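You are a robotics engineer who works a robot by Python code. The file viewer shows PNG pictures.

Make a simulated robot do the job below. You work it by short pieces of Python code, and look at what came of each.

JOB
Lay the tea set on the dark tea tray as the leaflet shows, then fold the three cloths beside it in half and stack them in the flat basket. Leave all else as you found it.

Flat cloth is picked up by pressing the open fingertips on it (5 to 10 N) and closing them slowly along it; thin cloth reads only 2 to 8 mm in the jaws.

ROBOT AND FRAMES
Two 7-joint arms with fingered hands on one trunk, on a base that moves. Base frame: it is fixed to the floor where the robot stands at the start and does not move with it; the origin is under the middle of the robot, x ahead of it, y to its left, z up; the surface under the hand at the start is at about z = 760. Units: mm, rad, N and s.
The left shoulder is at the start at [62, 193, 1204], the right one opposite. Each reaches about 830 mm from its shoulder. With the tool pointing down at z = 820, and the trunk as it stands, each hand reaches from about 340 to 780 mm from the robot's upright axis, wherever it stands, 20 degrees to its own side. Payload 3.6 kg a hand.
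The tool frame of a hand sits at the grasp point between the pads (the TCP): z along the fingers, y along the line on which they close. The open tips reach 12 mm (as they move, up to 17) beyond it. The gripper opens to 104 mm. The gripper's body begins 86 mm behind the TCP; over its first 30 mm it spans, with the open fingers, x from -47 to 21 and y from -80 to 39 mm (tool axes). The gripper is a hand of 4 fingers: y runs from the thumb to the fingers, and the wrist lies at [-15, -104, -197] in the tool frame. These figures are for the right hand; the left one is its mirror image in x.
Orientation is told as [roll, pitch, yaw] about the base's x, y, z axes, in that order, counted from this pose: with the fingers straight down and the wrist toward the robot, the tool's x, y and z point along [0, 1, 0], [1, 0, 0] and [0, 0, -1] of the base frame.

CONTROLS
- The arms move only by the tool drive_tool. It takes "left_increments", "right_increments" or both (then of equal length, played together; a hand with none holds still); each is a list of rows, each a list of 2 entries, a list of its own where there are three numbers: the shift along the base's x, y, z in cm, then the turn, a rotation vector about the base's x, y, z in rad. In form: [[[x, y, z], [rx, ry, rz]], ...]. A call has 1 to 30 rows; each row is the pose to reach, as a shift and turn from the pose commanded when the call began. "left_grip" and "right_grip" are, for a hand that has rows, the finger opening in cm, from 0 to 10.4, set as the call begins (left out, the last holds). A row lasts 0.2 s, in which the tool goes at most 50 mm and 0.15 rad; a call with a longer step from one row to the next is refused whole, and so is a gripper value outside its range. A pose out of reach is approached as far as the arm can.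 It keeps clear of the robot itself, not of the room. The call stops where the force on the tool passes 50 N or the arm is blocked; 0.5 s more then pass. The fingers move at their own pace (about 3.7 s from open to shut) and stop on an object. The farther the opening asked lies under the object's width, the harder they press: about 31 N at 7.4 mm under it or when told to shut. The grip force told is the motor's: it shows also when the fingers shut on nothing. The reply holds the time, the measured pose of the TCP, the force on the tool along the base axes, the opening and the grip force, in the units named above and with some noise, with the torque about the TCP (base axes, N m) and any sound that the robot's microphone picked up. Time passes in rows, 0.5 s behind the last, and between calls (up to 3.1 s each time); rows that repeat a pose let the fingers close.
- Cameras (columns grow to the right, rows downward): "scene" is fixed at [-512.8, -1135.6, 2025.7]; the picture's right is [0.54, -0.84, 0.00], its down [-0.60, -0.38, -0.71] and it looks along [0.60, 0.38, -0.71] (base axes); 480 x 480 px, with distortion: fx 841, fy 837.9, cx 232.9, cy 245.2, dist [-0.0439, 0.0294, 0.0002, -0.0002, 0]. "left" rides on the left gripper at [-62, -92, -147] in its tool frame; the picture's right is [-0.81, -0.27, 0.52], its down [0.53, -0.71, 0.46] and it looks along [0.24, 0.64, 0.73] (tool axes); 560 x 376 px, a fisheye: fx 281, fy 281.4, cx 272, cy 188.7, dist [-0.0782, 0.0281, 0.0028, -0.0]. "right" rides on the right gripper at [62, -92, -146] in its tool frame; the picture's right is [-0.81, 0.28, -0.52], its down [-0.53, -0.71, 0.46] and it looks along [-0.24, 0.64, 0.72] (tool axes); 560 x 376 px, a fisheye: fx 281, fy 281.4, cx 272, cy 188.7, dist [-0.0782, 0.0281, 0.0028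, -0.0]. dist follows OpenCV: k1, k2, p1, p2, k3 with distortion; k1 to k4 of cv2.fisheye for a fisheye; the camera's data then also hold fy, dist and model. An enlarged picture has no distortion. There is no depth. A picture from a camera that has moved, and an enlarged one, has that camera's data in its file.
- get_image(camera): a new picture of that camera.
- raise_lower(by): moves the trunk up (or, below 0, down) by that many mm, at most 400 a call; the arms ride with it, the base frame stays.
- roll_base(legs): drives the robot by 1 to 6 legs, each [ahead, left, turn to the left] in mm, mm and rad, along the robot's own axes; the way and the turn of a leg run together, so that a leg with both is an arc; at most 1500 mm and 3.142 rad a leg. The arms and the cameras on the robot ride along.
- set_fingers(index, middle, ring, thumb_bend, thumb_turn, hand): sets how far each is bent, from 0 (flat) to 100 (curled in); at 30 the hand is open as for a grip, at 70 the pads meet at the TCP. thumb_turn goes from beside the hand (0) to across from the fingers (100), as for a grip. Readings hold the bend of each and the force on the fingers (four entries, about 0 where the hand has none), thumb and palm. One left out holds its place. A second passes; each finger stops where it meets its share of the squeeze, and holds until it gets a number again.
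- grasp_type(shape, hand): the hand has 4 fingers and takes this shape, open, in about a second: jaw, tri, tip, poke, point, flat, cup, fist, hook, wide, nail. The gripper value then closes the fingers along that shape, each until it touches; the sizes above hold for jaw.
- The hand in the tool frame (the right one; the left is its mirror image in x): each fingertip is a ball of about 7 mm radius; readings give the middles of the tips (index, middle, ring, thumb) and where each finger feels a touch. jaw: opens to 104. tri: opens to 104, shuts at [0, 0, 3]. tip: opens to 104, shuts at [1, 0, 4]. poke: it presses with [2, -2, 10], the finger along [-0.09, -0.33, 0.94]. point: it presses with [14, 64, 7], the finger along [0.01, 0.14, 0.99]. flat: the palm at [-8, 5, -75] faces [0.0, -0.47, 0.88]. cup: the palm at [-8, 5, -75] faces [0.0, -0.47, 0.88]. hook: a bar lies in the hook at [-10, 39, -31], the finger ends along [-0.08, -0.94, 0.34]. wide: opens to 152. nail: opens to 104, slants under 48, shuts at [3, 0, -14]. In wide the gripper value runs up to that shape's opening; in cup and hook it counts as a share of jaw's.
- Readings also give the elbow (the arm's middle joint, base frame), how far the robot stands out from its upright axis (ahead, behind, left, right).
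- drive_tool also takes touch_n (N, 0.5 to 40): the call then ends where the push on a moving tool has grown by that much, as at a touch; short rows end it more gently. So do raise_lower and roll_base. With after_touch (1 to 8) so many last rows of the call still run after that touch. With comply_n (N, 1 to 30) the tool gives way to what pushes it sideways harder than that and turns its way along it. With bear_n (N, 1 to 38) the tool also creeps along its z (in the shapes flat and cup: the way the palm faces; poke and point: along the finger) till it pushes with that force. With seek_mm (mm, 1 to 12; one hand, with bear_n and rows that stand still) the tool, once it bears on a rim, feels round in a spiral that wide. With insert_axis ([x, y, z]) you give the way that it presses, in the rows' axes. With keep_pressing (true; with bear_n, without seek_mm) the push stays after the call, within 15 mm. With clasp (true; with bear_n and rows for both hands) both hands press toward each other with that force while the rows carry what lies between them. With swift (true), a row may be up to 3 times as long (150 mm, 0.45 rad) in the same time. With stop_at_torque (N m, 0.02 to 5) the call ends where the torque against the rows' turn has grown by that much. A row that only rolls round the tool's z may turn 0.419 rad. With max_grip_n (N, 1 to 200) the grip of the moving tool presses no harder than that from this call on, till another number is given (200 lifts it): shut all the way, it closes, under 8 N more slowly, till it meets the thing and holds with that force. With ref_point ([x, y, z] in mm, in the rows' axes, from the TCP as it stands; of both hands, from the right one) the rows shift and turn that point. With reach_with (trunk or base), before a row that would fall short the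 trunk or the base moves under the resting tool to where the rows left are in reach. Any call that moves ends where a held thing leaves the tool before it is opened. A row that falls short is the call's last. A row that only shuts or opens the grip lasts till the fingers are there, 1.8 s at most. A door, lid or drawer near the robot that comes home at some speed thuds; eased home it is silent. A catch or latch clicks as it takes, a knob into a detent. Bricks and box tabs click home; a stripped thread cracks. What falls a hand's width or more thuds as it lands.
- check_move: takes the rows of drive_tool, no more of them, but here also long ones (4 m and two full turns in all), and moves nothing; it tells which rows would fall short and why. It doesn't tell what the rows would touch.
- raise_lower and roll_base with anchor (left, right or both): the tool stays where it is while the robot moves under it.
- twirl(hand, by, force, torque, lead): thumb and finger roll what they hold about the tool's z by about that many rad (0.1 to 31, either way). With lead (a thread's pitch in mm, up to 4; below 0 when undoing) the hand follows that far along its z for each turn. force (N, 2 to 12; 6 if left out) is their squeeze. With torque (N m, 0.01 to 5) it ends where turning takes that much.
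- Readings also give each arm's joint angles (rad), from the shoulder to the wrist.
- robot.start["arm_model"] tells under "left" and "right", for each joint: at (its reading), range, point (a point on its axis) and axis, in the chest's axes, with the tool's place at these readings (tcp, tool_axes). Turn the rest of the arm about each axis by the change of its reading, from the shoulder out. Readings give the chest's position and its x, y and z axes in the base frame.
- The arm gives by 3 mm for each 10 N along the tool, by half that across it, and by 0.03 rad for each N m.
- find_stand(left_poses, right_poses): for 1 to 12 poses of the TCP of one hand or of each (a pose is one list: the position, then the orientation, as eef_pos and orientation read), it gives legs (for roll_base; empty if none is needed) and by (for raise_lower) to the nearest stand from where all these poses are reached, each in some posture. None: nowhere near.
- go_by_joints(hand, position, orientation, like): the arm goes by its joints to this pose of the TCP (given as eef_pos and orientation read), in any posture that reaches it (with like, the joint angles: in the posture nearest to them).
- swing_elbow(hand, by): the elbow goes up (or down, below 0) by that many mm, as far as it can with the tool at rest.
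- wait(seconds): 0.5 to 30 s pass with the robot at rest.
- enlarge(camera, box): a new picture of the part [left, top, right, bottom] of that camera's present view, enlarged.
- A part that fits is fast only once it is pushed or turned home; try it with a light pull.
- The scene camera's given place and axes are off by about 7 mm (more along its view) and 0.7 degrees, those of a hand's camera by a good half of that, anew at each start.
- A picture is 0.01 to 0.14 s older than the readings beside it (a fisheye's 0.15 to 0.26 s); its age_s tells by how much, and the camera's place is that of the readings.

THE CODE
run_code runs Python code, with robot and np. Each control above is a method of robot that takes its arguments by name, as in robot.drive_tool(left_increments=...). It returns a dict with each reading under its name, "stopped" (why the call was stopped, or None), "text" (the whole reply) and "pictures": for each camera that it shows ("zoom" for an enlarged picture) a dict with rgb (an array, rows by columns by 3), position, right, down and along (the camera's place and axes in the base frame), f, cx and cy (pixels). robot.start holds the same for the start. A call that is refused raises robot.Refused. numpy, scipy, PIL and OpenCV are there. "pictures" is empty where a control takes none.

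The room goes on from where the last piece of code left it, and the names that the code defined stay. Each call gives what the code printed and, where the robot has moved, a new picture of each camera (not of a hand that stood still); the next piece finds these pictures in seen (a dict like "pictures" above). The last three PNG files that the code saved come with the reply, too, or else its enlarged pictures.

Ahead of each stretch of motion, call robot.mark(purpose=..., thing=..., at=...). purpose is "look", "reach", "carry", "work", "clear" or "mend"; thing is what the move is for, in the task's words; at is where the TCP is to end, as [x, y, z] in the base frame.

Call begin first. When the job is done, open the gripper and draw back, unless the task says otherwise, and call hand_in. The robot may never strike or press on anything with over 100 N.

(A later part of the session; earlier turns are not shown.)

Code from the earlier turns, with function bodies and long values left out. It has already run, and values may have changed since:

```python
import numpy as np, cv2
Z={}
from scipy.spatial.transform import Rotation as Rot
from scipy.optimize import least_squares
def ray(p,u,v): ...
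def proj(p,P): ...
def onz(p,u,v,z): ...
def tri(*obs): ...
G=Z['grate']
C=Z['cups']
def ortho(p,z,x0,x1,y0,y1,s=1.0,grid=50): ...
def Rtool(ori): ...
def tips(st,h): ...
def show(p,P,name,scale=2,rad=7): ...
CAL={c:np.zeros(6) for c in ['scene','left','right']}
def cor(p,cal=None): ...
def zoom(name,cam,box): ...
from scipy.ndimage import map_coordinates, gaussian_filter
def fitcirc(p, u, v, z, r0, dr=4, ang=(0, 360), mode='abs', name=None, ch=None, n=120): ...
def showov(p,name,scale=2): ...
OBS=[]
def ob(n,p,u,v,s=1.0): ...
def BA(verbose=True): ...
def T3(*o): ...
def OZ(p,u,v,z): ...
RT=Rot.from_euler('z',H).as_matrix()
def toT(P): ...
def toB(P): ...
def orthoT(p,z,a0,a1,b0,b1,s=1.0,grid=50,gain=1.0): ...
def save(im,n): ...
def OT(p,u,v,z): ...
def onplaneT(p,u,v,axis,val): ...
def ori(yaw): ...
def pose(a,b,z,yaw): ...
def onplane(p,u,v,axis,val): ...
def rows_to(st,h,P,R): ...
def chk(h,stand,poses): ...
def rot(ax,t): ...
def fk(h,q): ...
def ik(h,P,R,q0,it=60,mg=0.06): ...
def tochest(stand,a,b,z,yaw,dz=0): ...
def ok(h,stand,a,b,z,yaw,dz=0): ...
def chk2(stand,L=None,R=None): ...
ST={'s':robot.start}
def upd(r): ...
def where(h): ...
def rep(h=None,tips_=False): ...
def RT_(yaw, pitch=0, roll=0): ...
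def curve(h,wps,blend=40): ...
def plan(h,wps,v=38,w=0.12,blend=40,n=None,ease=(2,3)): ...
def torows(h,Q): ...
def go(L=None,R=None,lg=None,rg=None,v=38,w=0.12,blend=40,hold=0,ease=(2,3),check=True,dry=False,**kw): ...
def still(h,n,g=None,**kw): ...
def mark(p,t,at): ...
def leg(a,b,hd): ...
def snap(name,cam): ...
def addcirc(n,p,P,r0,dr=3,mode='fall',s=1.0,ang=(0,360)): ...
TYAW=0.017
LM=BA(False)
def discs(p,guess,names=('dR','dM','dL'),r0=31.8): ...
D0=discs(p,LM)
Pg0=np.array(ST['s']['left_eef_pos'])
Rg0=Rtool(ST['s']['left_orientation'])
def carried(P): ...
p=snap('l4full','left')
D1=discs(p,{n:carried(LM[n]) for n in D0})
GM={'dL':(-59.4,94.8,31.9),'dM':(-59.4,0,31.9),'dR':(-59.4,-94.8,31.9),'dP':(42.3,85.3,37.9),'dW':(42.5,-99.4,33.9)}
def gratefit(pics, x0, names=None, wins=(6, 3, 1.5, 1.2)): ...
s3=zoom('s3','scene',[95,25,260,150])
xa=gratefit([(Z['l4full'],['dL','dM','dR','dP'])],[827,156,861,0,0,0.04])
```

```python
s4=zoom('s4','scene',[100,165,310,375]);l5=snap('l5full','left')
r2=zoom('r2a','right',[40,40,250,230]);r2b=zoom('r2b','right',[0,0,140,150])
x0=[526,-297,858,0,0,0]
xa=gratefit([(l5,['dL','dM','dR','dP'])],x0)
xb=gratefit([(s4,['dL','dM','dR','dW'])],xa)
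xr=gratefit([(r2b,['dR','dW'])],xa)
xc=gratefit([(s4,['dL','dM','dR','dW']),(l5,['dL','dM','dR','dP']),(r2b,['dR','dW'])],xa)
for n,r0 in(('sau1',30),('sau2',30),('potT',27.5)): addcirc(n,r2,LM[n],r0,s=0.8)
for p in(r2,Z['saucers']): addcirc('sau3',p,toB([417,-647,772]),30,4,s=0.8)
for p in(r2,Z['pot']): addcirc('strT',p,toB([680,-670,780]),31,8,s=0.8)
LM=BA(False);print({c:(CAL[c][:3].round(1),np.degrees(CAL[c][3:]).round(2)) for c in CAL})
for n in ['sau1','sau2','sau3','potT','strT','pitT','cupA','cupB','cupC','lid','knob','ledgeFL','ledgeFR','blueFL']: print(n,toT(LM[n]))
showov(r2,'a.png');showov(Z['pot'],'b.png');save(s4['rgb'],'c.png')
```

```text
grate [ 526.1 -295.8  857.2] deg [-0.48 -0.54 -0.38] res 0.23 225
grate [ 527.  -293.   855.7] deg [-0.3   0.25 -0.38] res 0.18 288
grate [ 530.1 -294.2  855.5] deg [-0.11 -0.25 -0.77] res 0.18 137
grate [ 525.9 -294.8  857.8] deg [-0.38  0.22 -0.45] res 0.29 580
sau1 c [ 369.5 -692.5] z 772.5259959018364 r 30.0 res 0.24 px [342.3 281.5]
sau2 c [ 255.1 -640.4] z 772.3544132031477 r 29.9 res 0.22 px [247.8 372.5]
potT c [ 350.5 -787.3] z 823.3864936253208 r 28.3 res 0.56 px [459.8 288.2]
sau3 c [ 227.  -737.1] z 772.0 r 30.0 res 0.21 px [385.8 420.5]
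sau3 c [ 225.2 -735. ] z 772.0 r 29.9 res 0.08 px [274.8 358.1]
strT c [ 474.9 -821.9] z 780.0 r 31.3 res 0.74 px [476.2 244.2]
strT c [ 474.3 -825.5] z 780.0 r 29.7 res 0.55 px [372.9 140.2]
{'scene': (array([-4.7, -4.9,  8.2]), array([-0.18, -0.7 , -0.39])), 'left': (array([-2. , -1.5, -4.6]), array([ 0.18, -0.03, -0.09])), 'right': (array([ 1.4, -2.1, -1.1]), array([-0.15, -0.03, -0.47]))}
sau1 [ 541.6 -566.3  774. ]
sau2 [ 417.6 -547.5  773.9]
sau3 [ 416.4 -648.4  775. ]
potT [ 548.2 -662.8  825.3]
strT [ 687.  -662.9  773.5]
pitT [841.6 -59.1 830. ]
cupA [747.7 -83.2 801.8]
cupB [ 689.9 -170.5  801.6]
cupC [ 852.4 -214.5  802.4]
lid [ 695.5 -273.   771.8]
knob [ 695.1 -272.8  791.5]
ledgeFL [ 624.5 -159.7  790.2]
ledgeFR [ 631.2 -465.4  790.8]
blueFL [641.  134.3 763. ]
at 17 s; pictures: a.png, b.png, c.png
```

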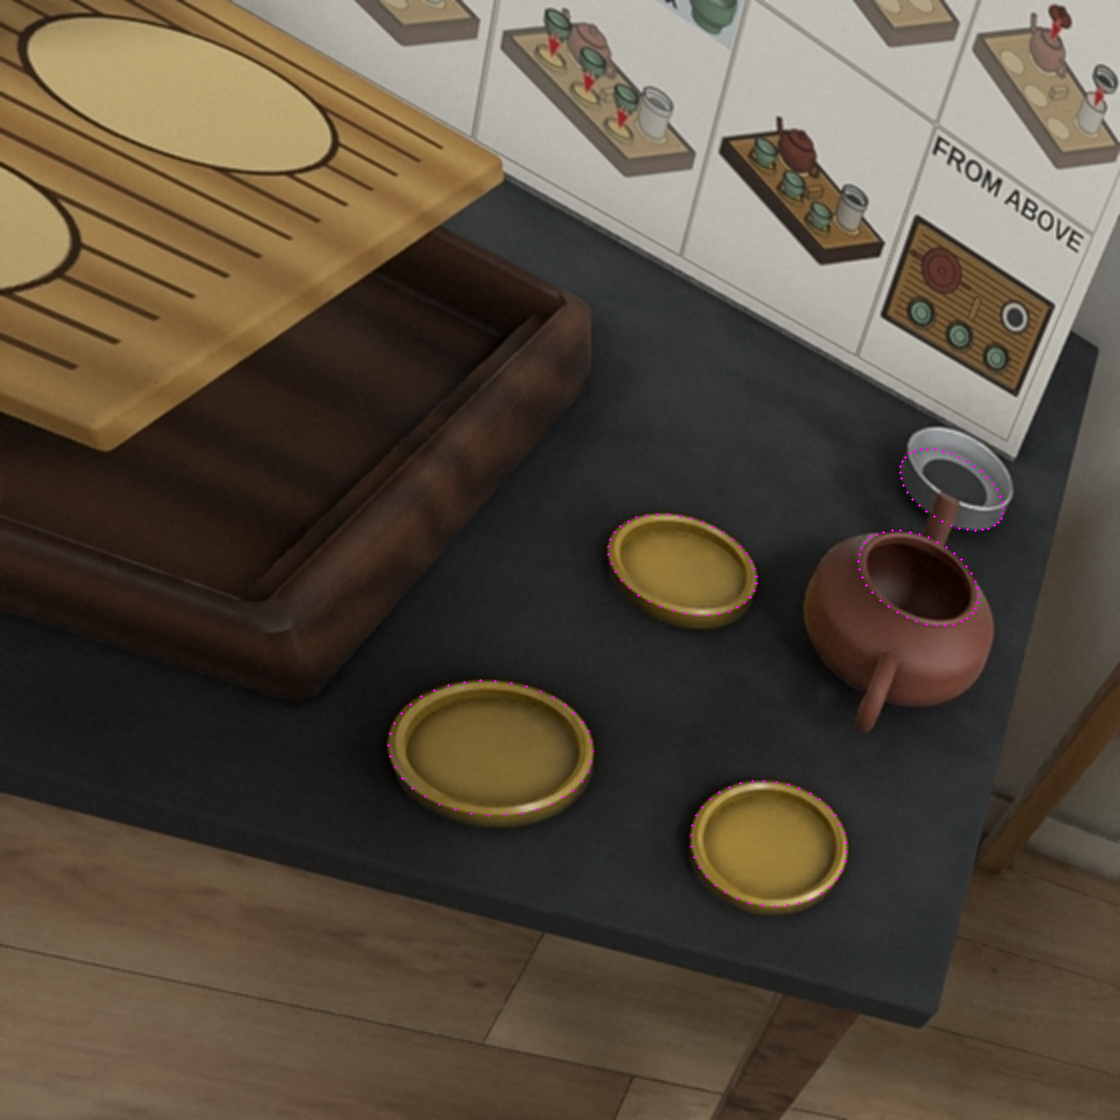

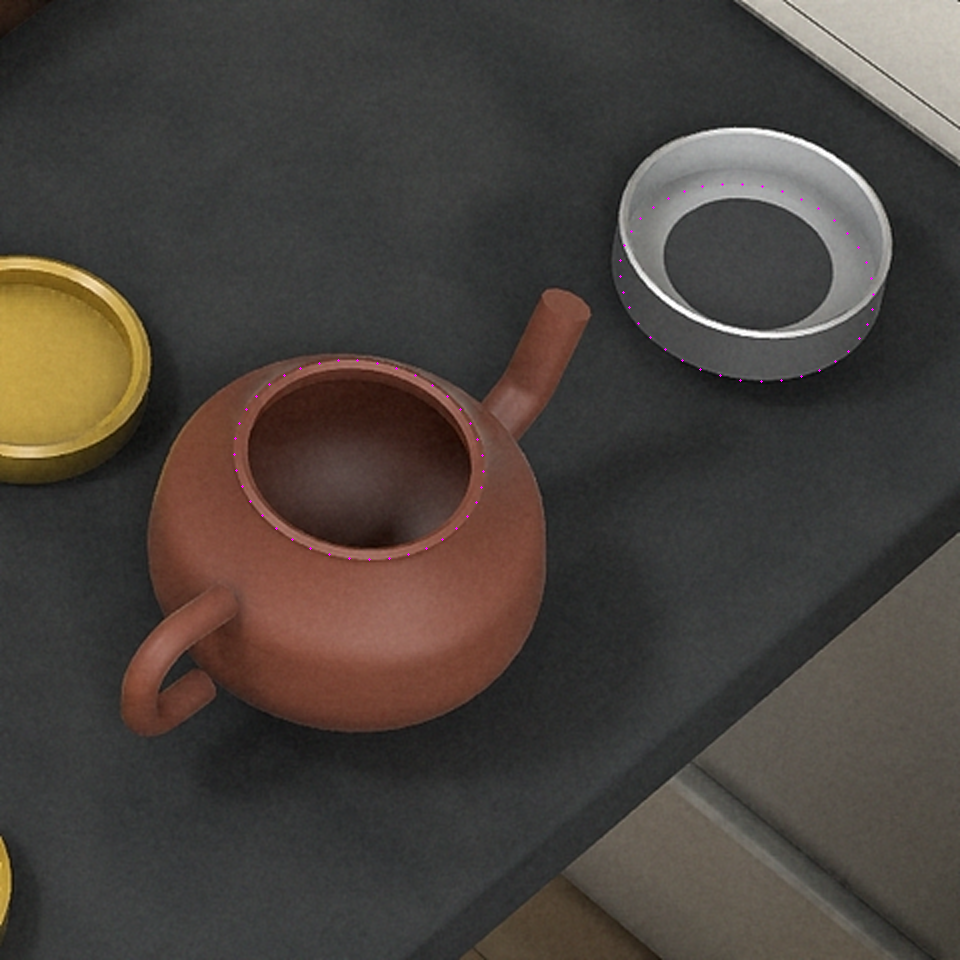

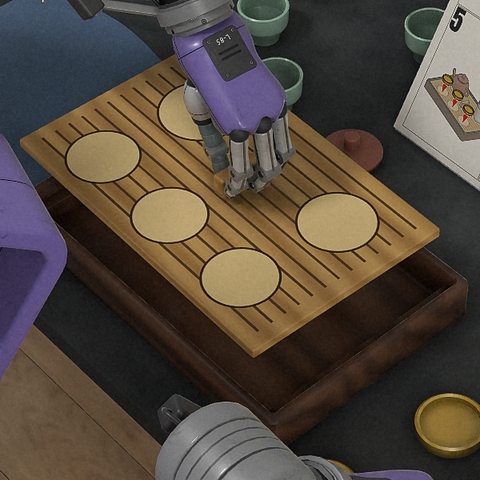

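```python
OBS[:]=[o for o in OBS if o[0]!='strT']
for p,uv in((Z['r2a'],(480,235)),(Z['pot'],(377.5,116))):
    p['ov']=[];u,c,r=fitcirc(p,*uv,786,30,3,mode='bright',name='strT');ob('strT',p,*u,0.8)
LM=BA(False);print('strT',toT(LM['strT']))
TRAY=np.array([522.5,-314.0])
xc=gratefit([(s4,['dL','dM','dR','dW']),(l5,['dL','dM','dR','dP']),(r2b,['dR','dW'])],xc)
p,o=where('left');d=TRAY-xc[:2];yaw=o[2]+np.degrees(TYAW-xc[5]);print(p,d,yaw)
mark('carry','slatted top of the tea tray',(p[0]+d[0],p[1]+d[1],816))
go(L=[(p[0]+d[0],p[1]+d[1],p[2]-18,yaw),(p[0]+d[0],p[1]+d[1],836,yaw)],v=14,blend=15,ease=(2,2));rep('left',True)
s5=zoom('s5','scene',[100,170,315,385]);l6=snap('l6full','left');r3=zoom('r3b','right',[0,0,150,160])
x0=[*TRAY,822,0,0,TYAW]
xa=gratefit([(l6,['dL','dM','dR','dP'])],x0)
xb=gratefit([(s5,['dL','dM','dR','dW'])],xa)
xc=gratefit([(s5,['dL','dM','dR','dW']),(l6,['dL','dM','dR','dP']),(r3,['dR','dW'])],xa)
def box(c,la,lb,z,yaw):
    R=Rot.from_euler('z',yaw).as_matrix();return toB(np.array([[i*la/2,j*lb/2,0] for i,j in((1,1),(1,-1),(-1,-1),(-1,1),(1,1))])@R.T+[c[0],c[1],z])
def drawl(p,Ls,name,scale=2,gain=1.0):
    im=cv2.resize(np.ascontiguousarray(p['rgb']),None,fx=scale,fy=scale,interpolation=cv2.INTER_CUBIC);im=np.clip(im*float(gain),0,255).astype(np.uint8)
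    for L,col in Ls:
        P=np.concatenate([np.linspace(L[i],L[i+1],12) for i in range(len(L)-1)]);uv=(proj(cor(p),P)+.5)*scale
        cv2.polylines(im,[np.round(uv*16).astype(np.int32)],False,col,1,cv2.LINE_AA,4)
    save(im,name)
Ls=[(box(xc,205,325,xc[2],xc[5]),(255,0,0)),(box(TRAY,211,331,803,TYAW),(0,255,255))]
drawl(s5,Ls,'a.png',gain=1.4);drawl(r3,Ls,'b.png',gain=1.6);drawl(Z['tray'],Ls[1:]+[(box(TRAY,211,307,790,TYAW),(0,255,0))],'c.png',gain=1.6)
```

```text
strT c [ 487.4 -826.1] z 786 r 30.7 res 0.27 px [480.7 234.2]
strT c [ 485.8 -822.7] z 786 r 31.0 res 0.15 px [377.1 115.4]
strT [ 687.4 -662.4  790.6]
grate [ 526.2 -295.1  857.6] deg [-0.26  0.18 -0.3 ] res 0.29 611
[ 526.9 -305.5  871.9] [ -3.72263603 -18.85681192] -91.22410208339842
t 18.0 stop: None | base [  89.9 -303.9] -0.248 chest [ 132.3 -314.4 1212.6] trunk [-435.0, 101.0]
  left [ 522.7 -324.7  835.9] [ -0.1   0.  -91.4] F [0.0, -0.2, -2.9] M [0.0, 0.01, 0.0] w 5.5 g 31.2 ff [16.7, 9.0, 4.1, 0.1, 29.7, 0.0] elbow [378.8  16.5 997. ]
   tips [[-7.9, 10.0, 3.7], [11.1, 10.2, 3.5], [26.9, 9.6, 1.7], [-0.6, -13.0, 2.6]] q [0.942, 0.71, -0.75, 1.913, 1.21, -1.211, -0.578]
grate [ 521.6 -314.9  821.1] deg [-0.53 -0.34  0.65] res 0.22 223
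grate [ 522.1 -313.7  821.3] deg [-0.48  0.54  0.71] res 0.19 285
grate [ 521.8 -314.1  821.9] deg [-0.44  0.29  0.64] res 0.25 545
at 18 s; pictures: scene, left, a.png, b.png, c.png
```

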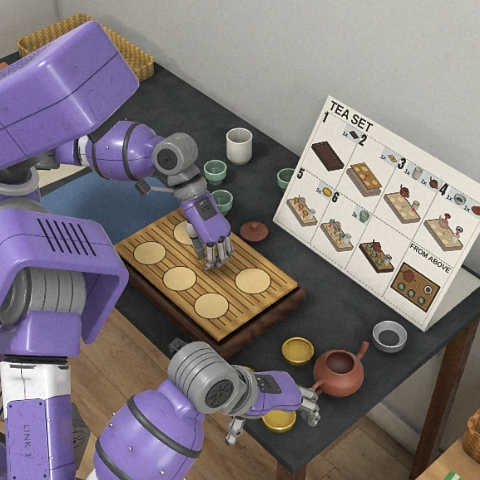

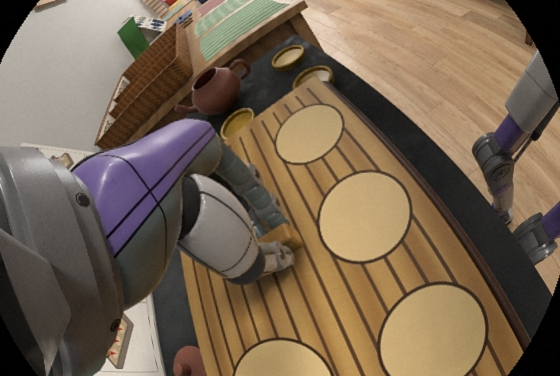

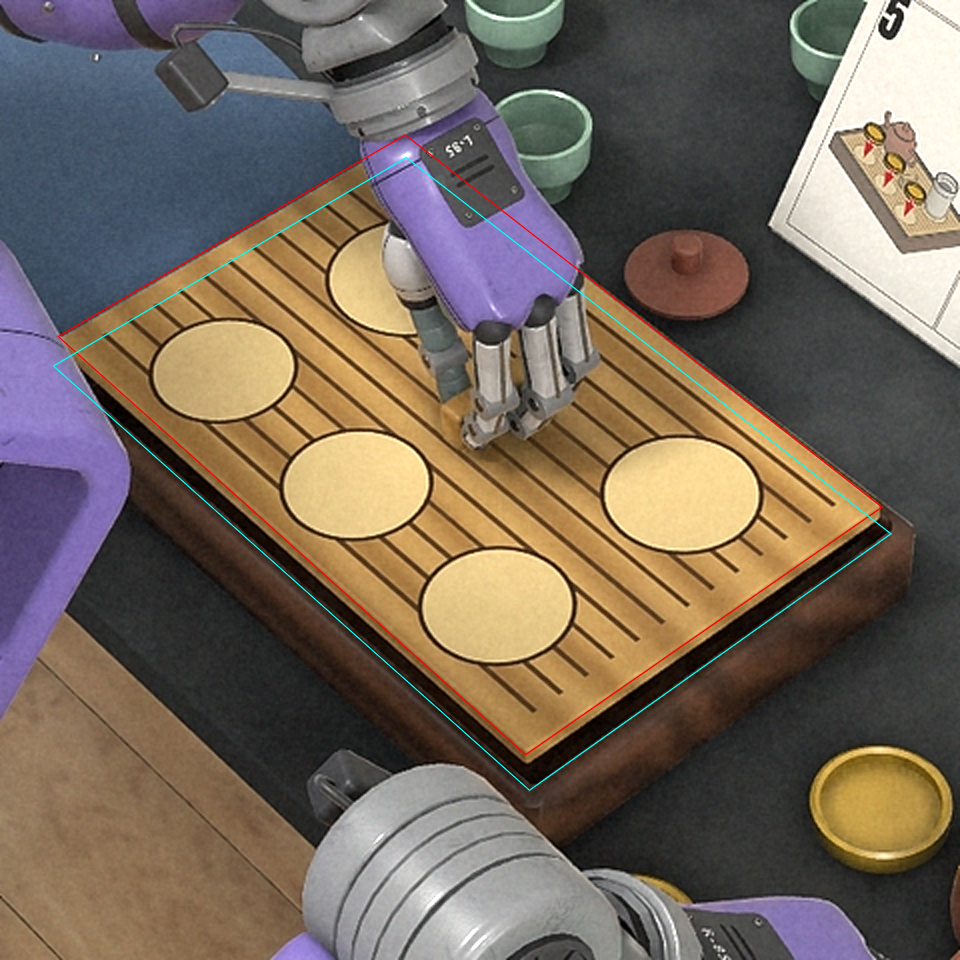

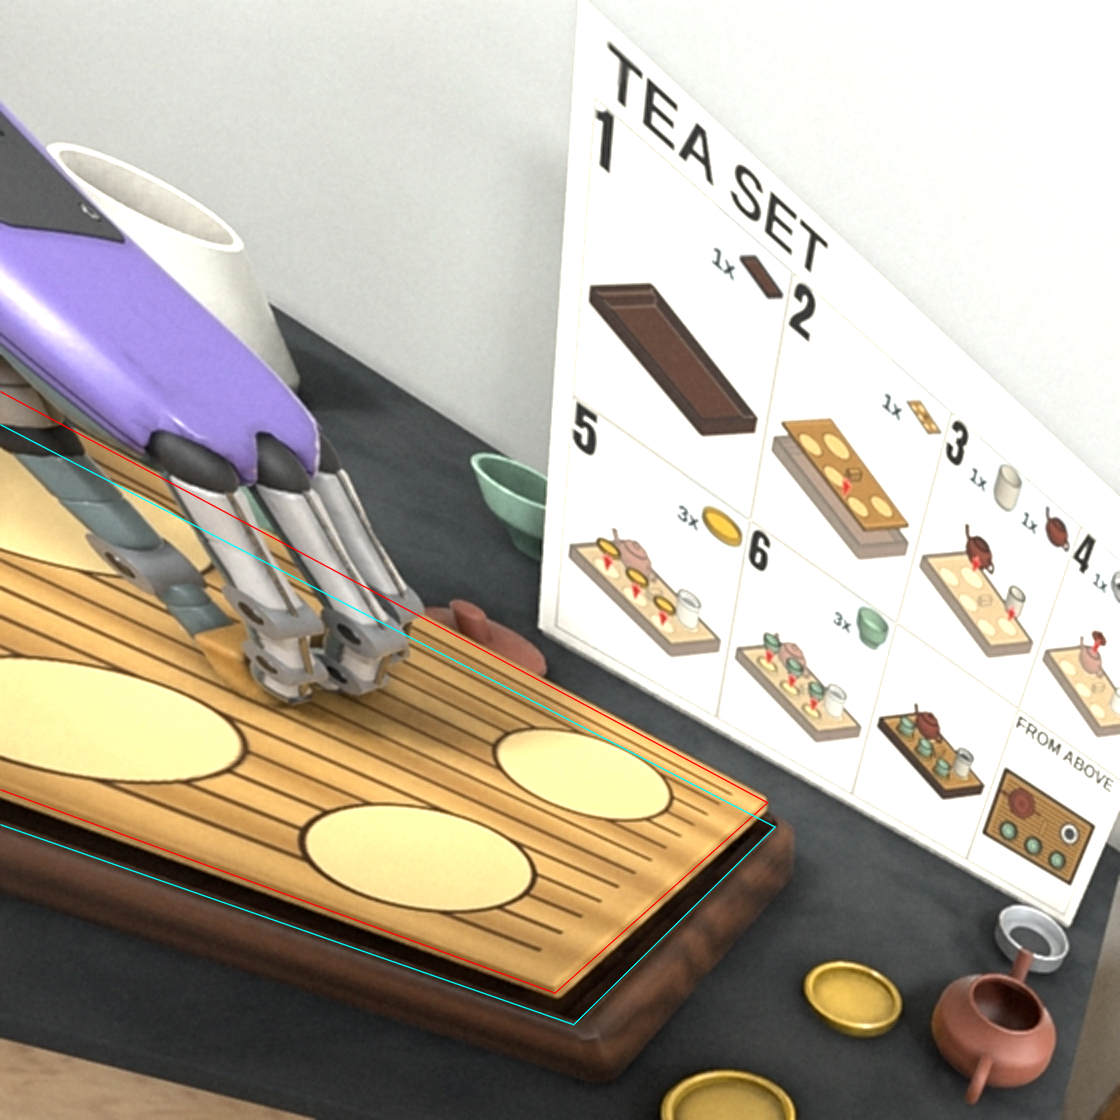

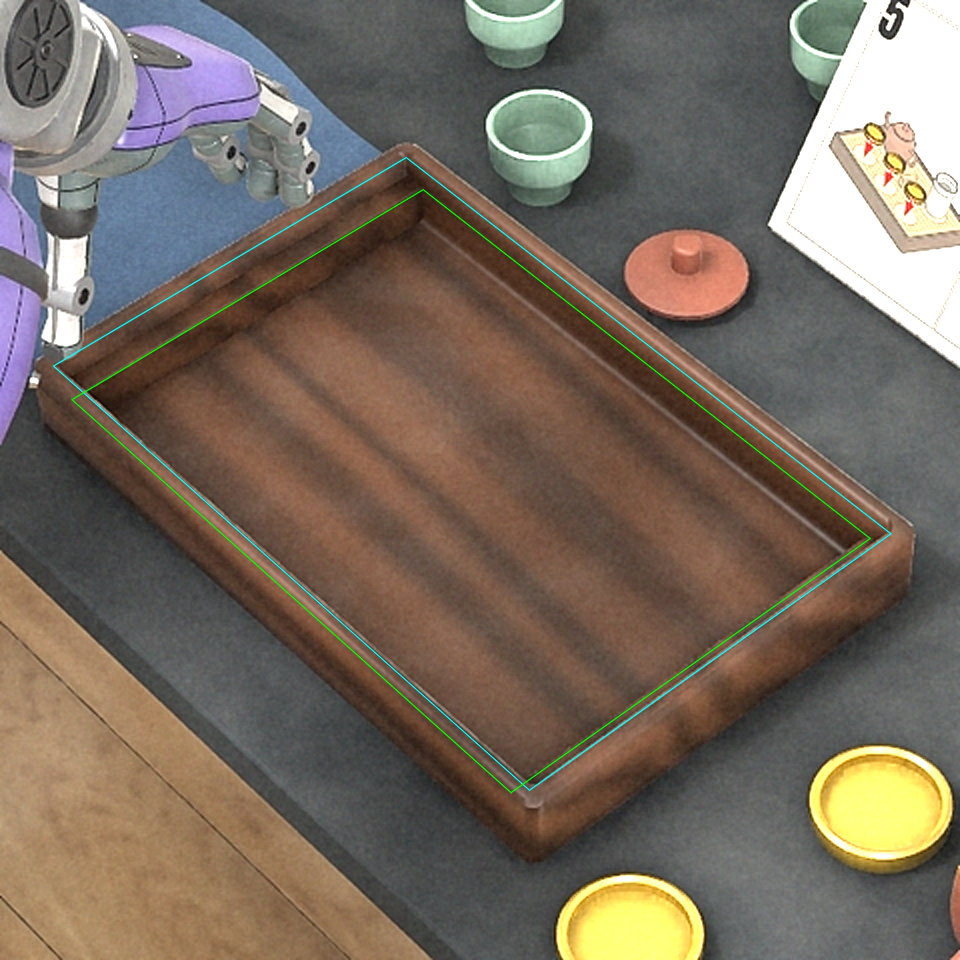

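```python
p,o=where('left')
go(L=[(p[0]+0.7,p[1],831,o[2]+0.3),(p[0]+0.7,p[1],813,o[2]+0.3)],v=4,blend=2,ease=(1,1),touch_n=4);rep('left',True)
s6=zoom('s6','scene',[100,170,315,385]);l7=snap('l7full','left')
xc=gratefit([(s6,['dL','dM','dR','dW']),(l7,['dL','dM','dR','dP'])],[*TRAY,803,0,0,TYAW])
```

```text
t 20.1 stop: stopped in row 7 (left hand): the force on the tool changed by as much as was asked; the commanded pose now lies on the row's line, as far along as the tool got | base [  89.9 -303.9] -0.248 chest [ 132.1 -314.4 1212.7] trunk [-435.0, 101.0]
  left [ 523.5 -324.8  817.2] [ -0.1   0.  -91. ] F [-0.3, -0.5, -2.2] M [0.01, 0.01, -0.05] w 5.5 g 31.3 ff [17.1, 10.3, 3.9, 0.0, 30.9, 0.0] elbow [373.9  15.1 991. ]
   tips [[-7.9, 10.0, 3.7], [13.3, 9.9, 3.6], [27.4, 9.2, 0.6], [-0.6, -13.0, 2.6]] q [0.918, 0.7, -0.763, 1.874, 1.19, -1.175, -0.607]
grate [ 522.9 -313.8  803.2] deg [-0.04  0.22  1.31] res 0.24 500
at 20 s; pictures: scene, left, 110_zoom.png
```

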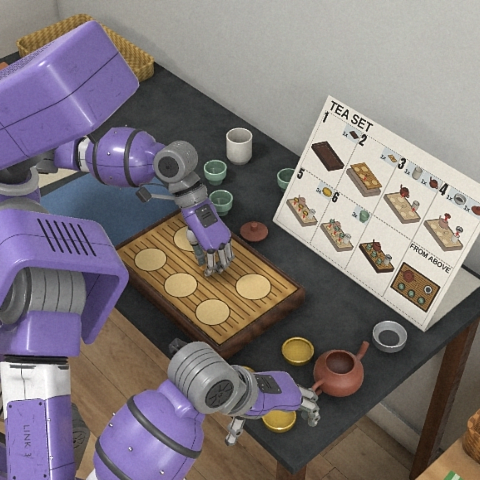

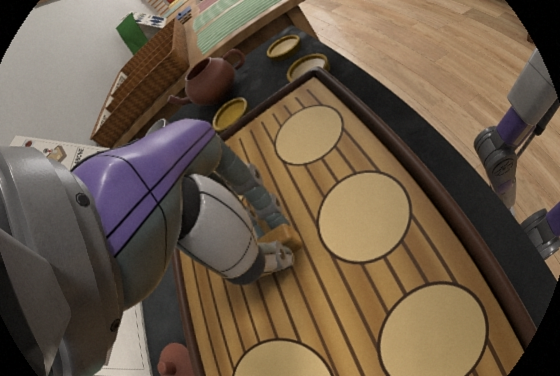

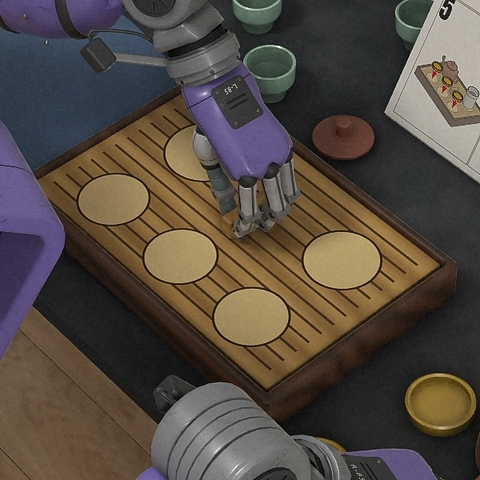

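```python
mark('clear','slatted top of the tea tray',(523.5,-324.8,860))
r=upd(robot.grasp_type(shape='tri',hand='left'));rep('left',True)
go(L=[(523.5,-324.8,885,-85),(838,-58,885,-12),(841.5,-59,855,-12)],blend=[45,30],dry=True)
```

```text
t 21.0 stop: None | base [  89.9 -303.8] -0.248 chest [ 132.  -313.3 1212.7] trunk [-435.0, 101.0]
  left [ 523.6 -323.8  817.4] [ -0.1  -0.1 -91. ] F [0.0, 0.0, 0.0] M [-0.01, -0.01, 0.0] w 97.4 g 0.0 ff [0.0, 0.1, 0.1, 0.1, 0.0, 0.0] elbow [373.9  15.1 991. ]
   tips [[-7.9, 51.3, 4.7], [8.8, 55.2, 4.8], [25.5, -7.7, -51.9], [0.7, -53.4, 3.2]] q [0.918, 0.7, -0.761, 1.874, 1.19, -1.175, -0.607]
15 rows ['every row is in reach']
at 21 s; pictures: scene, left
```

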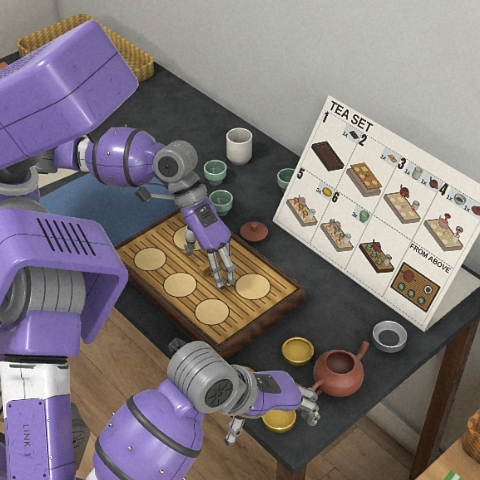

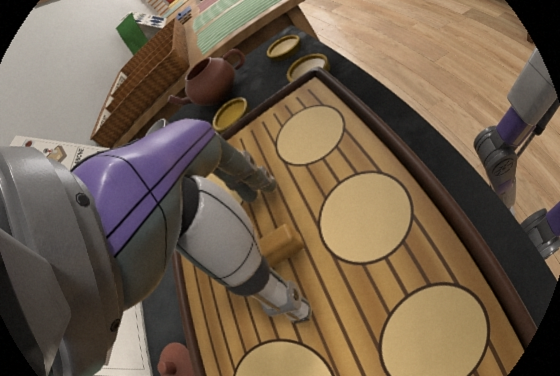

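```python
a=zoom('hand1','scene',[175,190,260,300]);b=zoom('hand2','right',[0,0,70,70])
def toolpts(h,P):
    s=ST['s'];return np.array(s[h+'_eef_pos'])+np.array(P,float)@Rtool(s[h+'_orientation']).T
Ls=[(toolpts('left',[[25,-40,z],[25,60,z]]),c) for z,c in((-10,(255,0,0)),(-20,(255,255,0)),(-30,(0,255,0)),(-40,(0,255,255)))]+[(toolpts('left',[[25,y,0],[25,y,-60]]),(255,255,255)) for y in(0,30)]
drawl(a,Ls,'a.png');drawl(b,Ls,'b.png')
# profile of the teapot
def rings(c,prof,col=(0,255,255)):
    th=np.linspace(0,2*np.pi,25);return [(toB(np.stack([c[0]+r*np.cos(th),c[1]+r*np.sin(th),np.full(25,z)],1)),col) for r,z in prof]
pc=toT(LM['potT'])
drawl(Z['R3'],rings(pc,[(27.5,825),(44,802),(44,782),(30,761)]),'c.png')
```

```text
at 21 s; pictures: a.png, b.png, c.png
```

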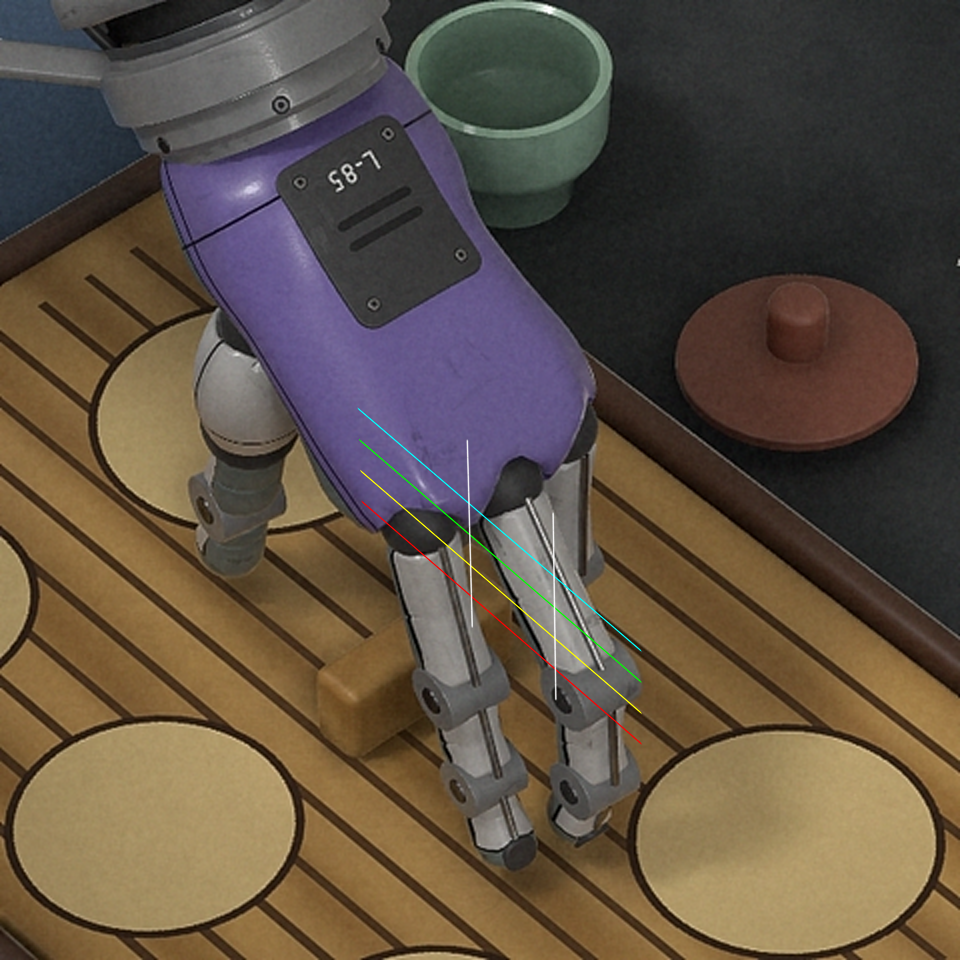

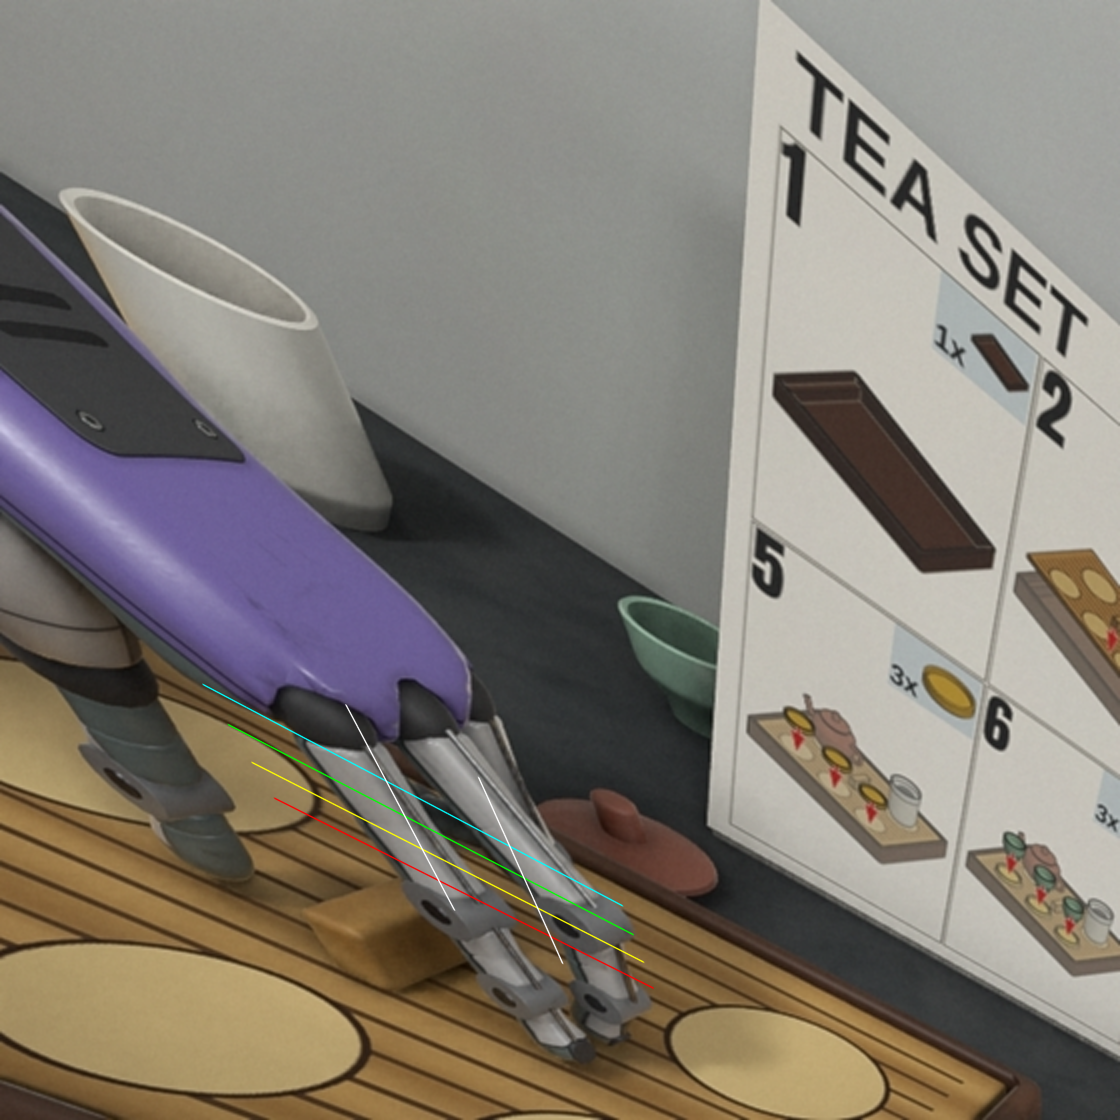

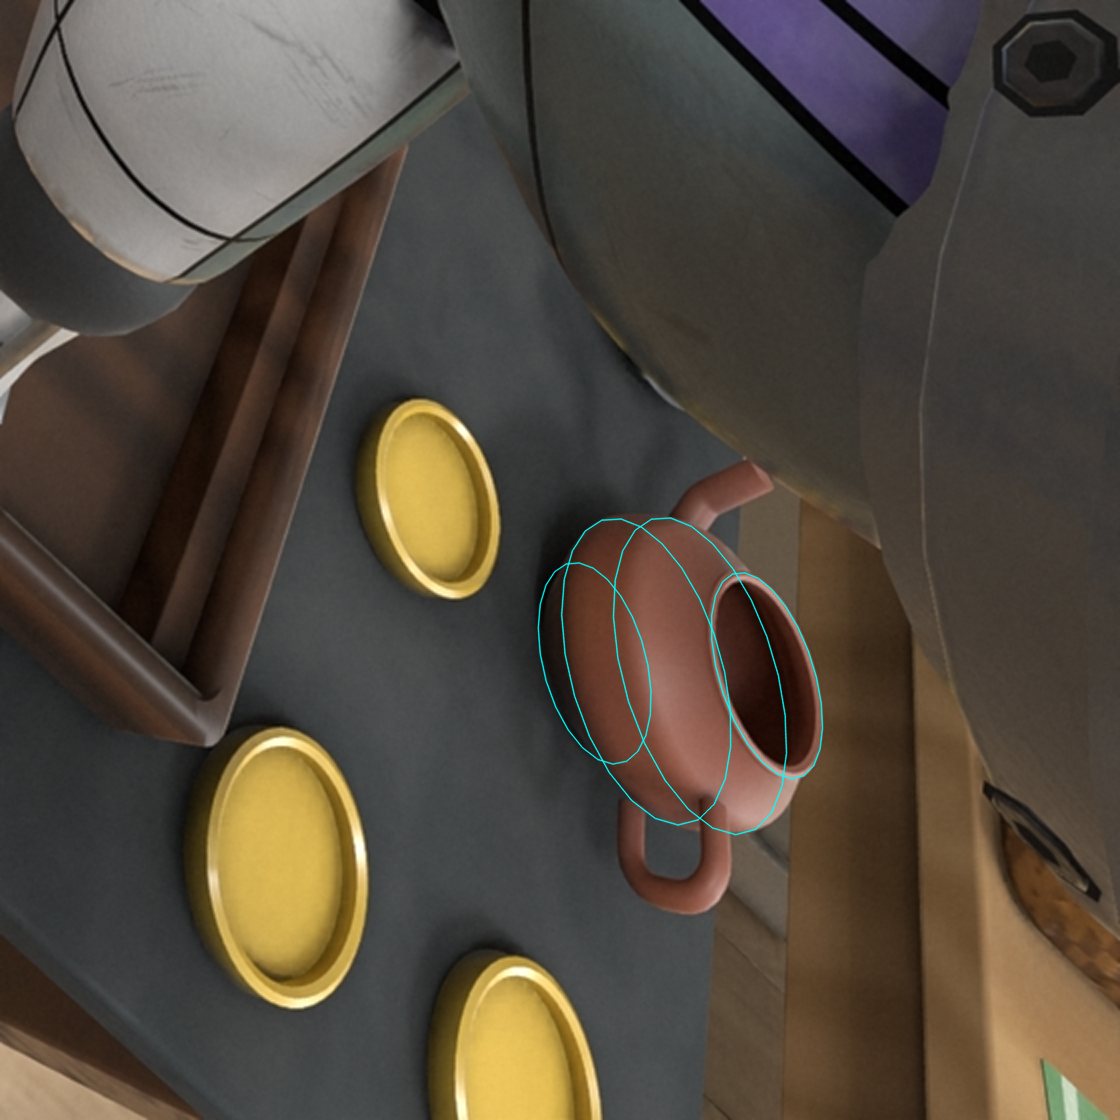

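```python
mark('reach','white pitcher',(841.6,-59,816))
go(L=[(525,-323,885,-85),(838,-60,885,-12),(841.6,-59,852,-12)],blend=[45,30],lg=84);rep('left',True)
p=snap('l8full','left');q=zoom('l8a','left',[190,150,380,340])
for n,r0 in(('cupA',26),('cupC',26),('cupB',26)): 
    print(n,proj(cor(p),LM[n]))
print(proj(cor(p),LM['pitT']))
drawl(q,rings(toT(LM['pitT']),[(30,830)])+rings(where('left')[0],[(30,830)],(255,0,0)),'a.png',1)
s7=zoom('s7','scene',[100,170,315,385])
XG=gratefit([(s7,['dL','dM','dR','dW','dP'])],xc)
```

```text
t 24.6 stop: None | base [  89.9 -303.9] -0.248 chest [ 132.1 -314.3 1212.7] trunk [-435.0, 101.0]
  left [840.9 -59.5 851.5] [  0.3   0.2 -11.9] F [-0.2, -0.2, -0.1] M [0.02, -0.04, 0.03] w 84.4 g 0.0 ff [0.0, 0.0, 0.0, 0.1, 0.0, 0.0] elbow [ 452.8  -17.7 1065. ]
   tips [[-9.0, 49.2, 4.6], [9.2, 49.2, 3.7], [25.9, -7.1, -55.3], [-1.0, -50.7, 2.5]] q [1.346, 0.632, -0.49, 0.778, 0.843, -0.951, -0.141]
cupA [[396.73687481 330.02447515]]
cupC [[425.80857115 128.39830865]]
cupB [[532.88496082 296.81925717]]
[[288.5559333  249.56802883]]
grate [ 522.8 -312.3  802.7] deg [-0.06  0.1   1.15] res 0.17 358
at 25 s; pictures: scene, left, a.png
```

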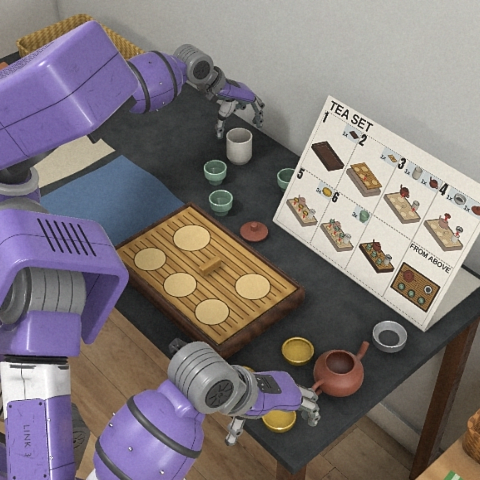

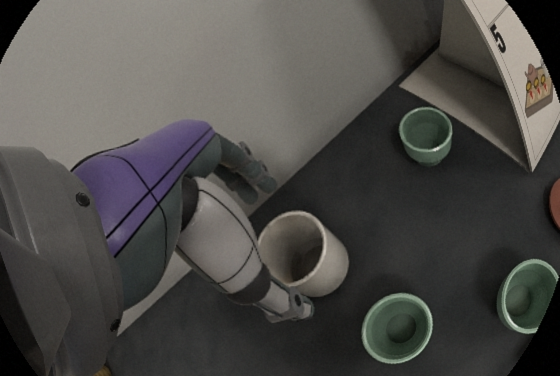

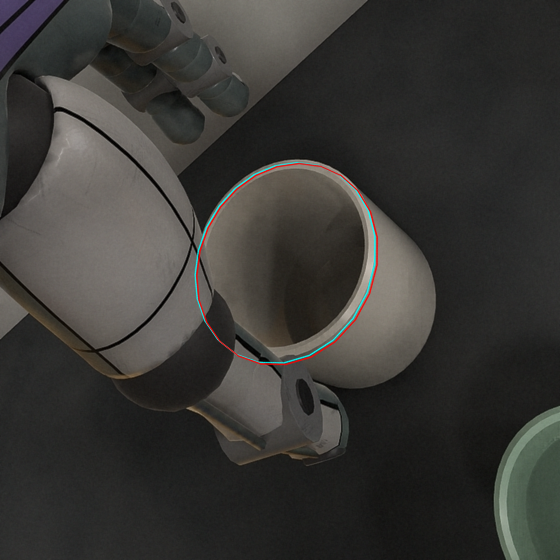

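```python
for n in('cupA','cupC'): addcirc(n,Z['l8full'],LM[n],26,s=0.4)
def disc(n):
    ca,cb,_=GM[n];return (Rot.from_euler('z',XG[5]).as_matrix()@[ca,cb,0]+XG[:3]).round(1)
print({n:disc(n) for n in GM})
go(L=[(842.5,-59,815,-12)],v=18,ease=(1,2))
still('left',1,g=0,max_grip_n=12);rep('left',True)
```

```text
cupA c [ 697.9 -284. ] z 801.7630768866726 r 25.9 res 0.11 px [396.5 328.4]
cupC c [ 762.9 -438.2] z 802.4274051303872 r 25.8 res 0.21 px [425.2 127.9]
{'dL': array([ 461.5, -218.7,  802.7]), 'dM': array([ 463.4, -313.5,  802.7]), 'dR': array([ 465.3, -408.3,  802.7]), 'dP': array([ 563.4, -226.1,  802.7]), 'dW': array([ 567.3, -410.8,  802.7])}
t 27.9 stop: None | base [  89.9 -303.9] -0.248 chest [ 132.2 -314.3 1212.7] trunk [-435.0, 101.0]
  left [842.9 -58.8 815. ] [  0.1  -0.1 -11.9] F [-0.4, -0.1, -0.1] M [0.04, -0.03, 0.03] w 52.2 g 12.2 ff [5.0, 5.9, 0.0, 0.0, 11.0, 0.0] elbow [ 458.7  -34.8 1062. ]
   tips [[-9.0, 32.3, 3.9], [7.9, 33.4, 4.6], [25.1, -6.9, -60.0], [-0.5, -34.8, 3.2]] q [1.356, 0.572, -0.478, 0.614, 0.867, -0.841, -0.246]
at 28 s; pictures: scene, left
```

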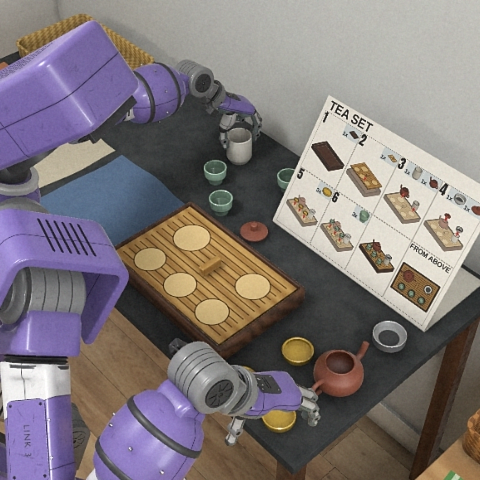

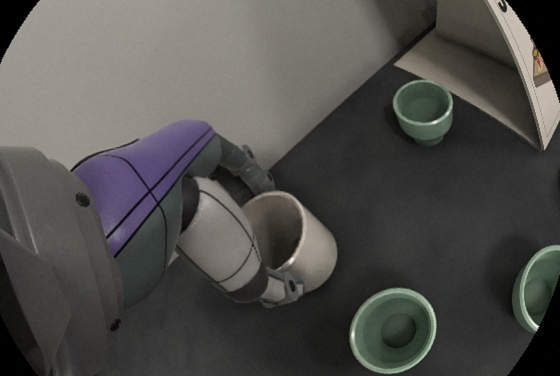

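```python
dW=disc('dW')
mark('carry','white pitcher',(dW[0],dW[1],857))
go(L=[(842.5,-59,900,-14),(dW[0],dW[1],900,-50),(dW[0],dW[1],868,-50)],blend=[40,25],v=34,ease=(3,3));rep('left',True)
a=zoom('s8','scene',[205,210,305,320]);q=zoom('l9a','left',[210,160,380,330])
p,o=where('left')
Ls=rings(p,[(30,p[2]+15),(30,p[2]-43),(21,p[2]-54.5)])+rings(dW,[(34,802.7)],(255,0,0))
drawl(a,Ls,'a.png');drawl(q,Ls,'b.png',1)
drawl(C,rings(toT(LM['pitT']),[(30,830),(30,772),(21,760.5)]),'c.png')
```

```text
t 32.1 stop: None | base [  89.9 -303.9] -0.248 chest [ 132.2 -314.4 1212.6] trunk [-435.0, 101.0]
  left [ 567.9 -411.3  868. ] [ -0.1  -0.2 -50. ] F [-0.1, -0.1, -0.9] M [0.01, -0.01, 0.01] w 51.9 g 12.1 ff [5.1, 6.4, 0.0, 0.0, 11.6, 0.0] elbow [402.7 -68.2 977. ]
   tips [[-9.0, 32.3, 3.9], [7.5, 33.9, 4.2], [25.2, -3.7, -64.1], [0.0, -33.6, 3.9]] q [1.051, 0.438, -0.84, 1.916, 0.569, -1.34, 0.349]
at 32 s; pictures: scene, left, a.png, b.png, c.png
```

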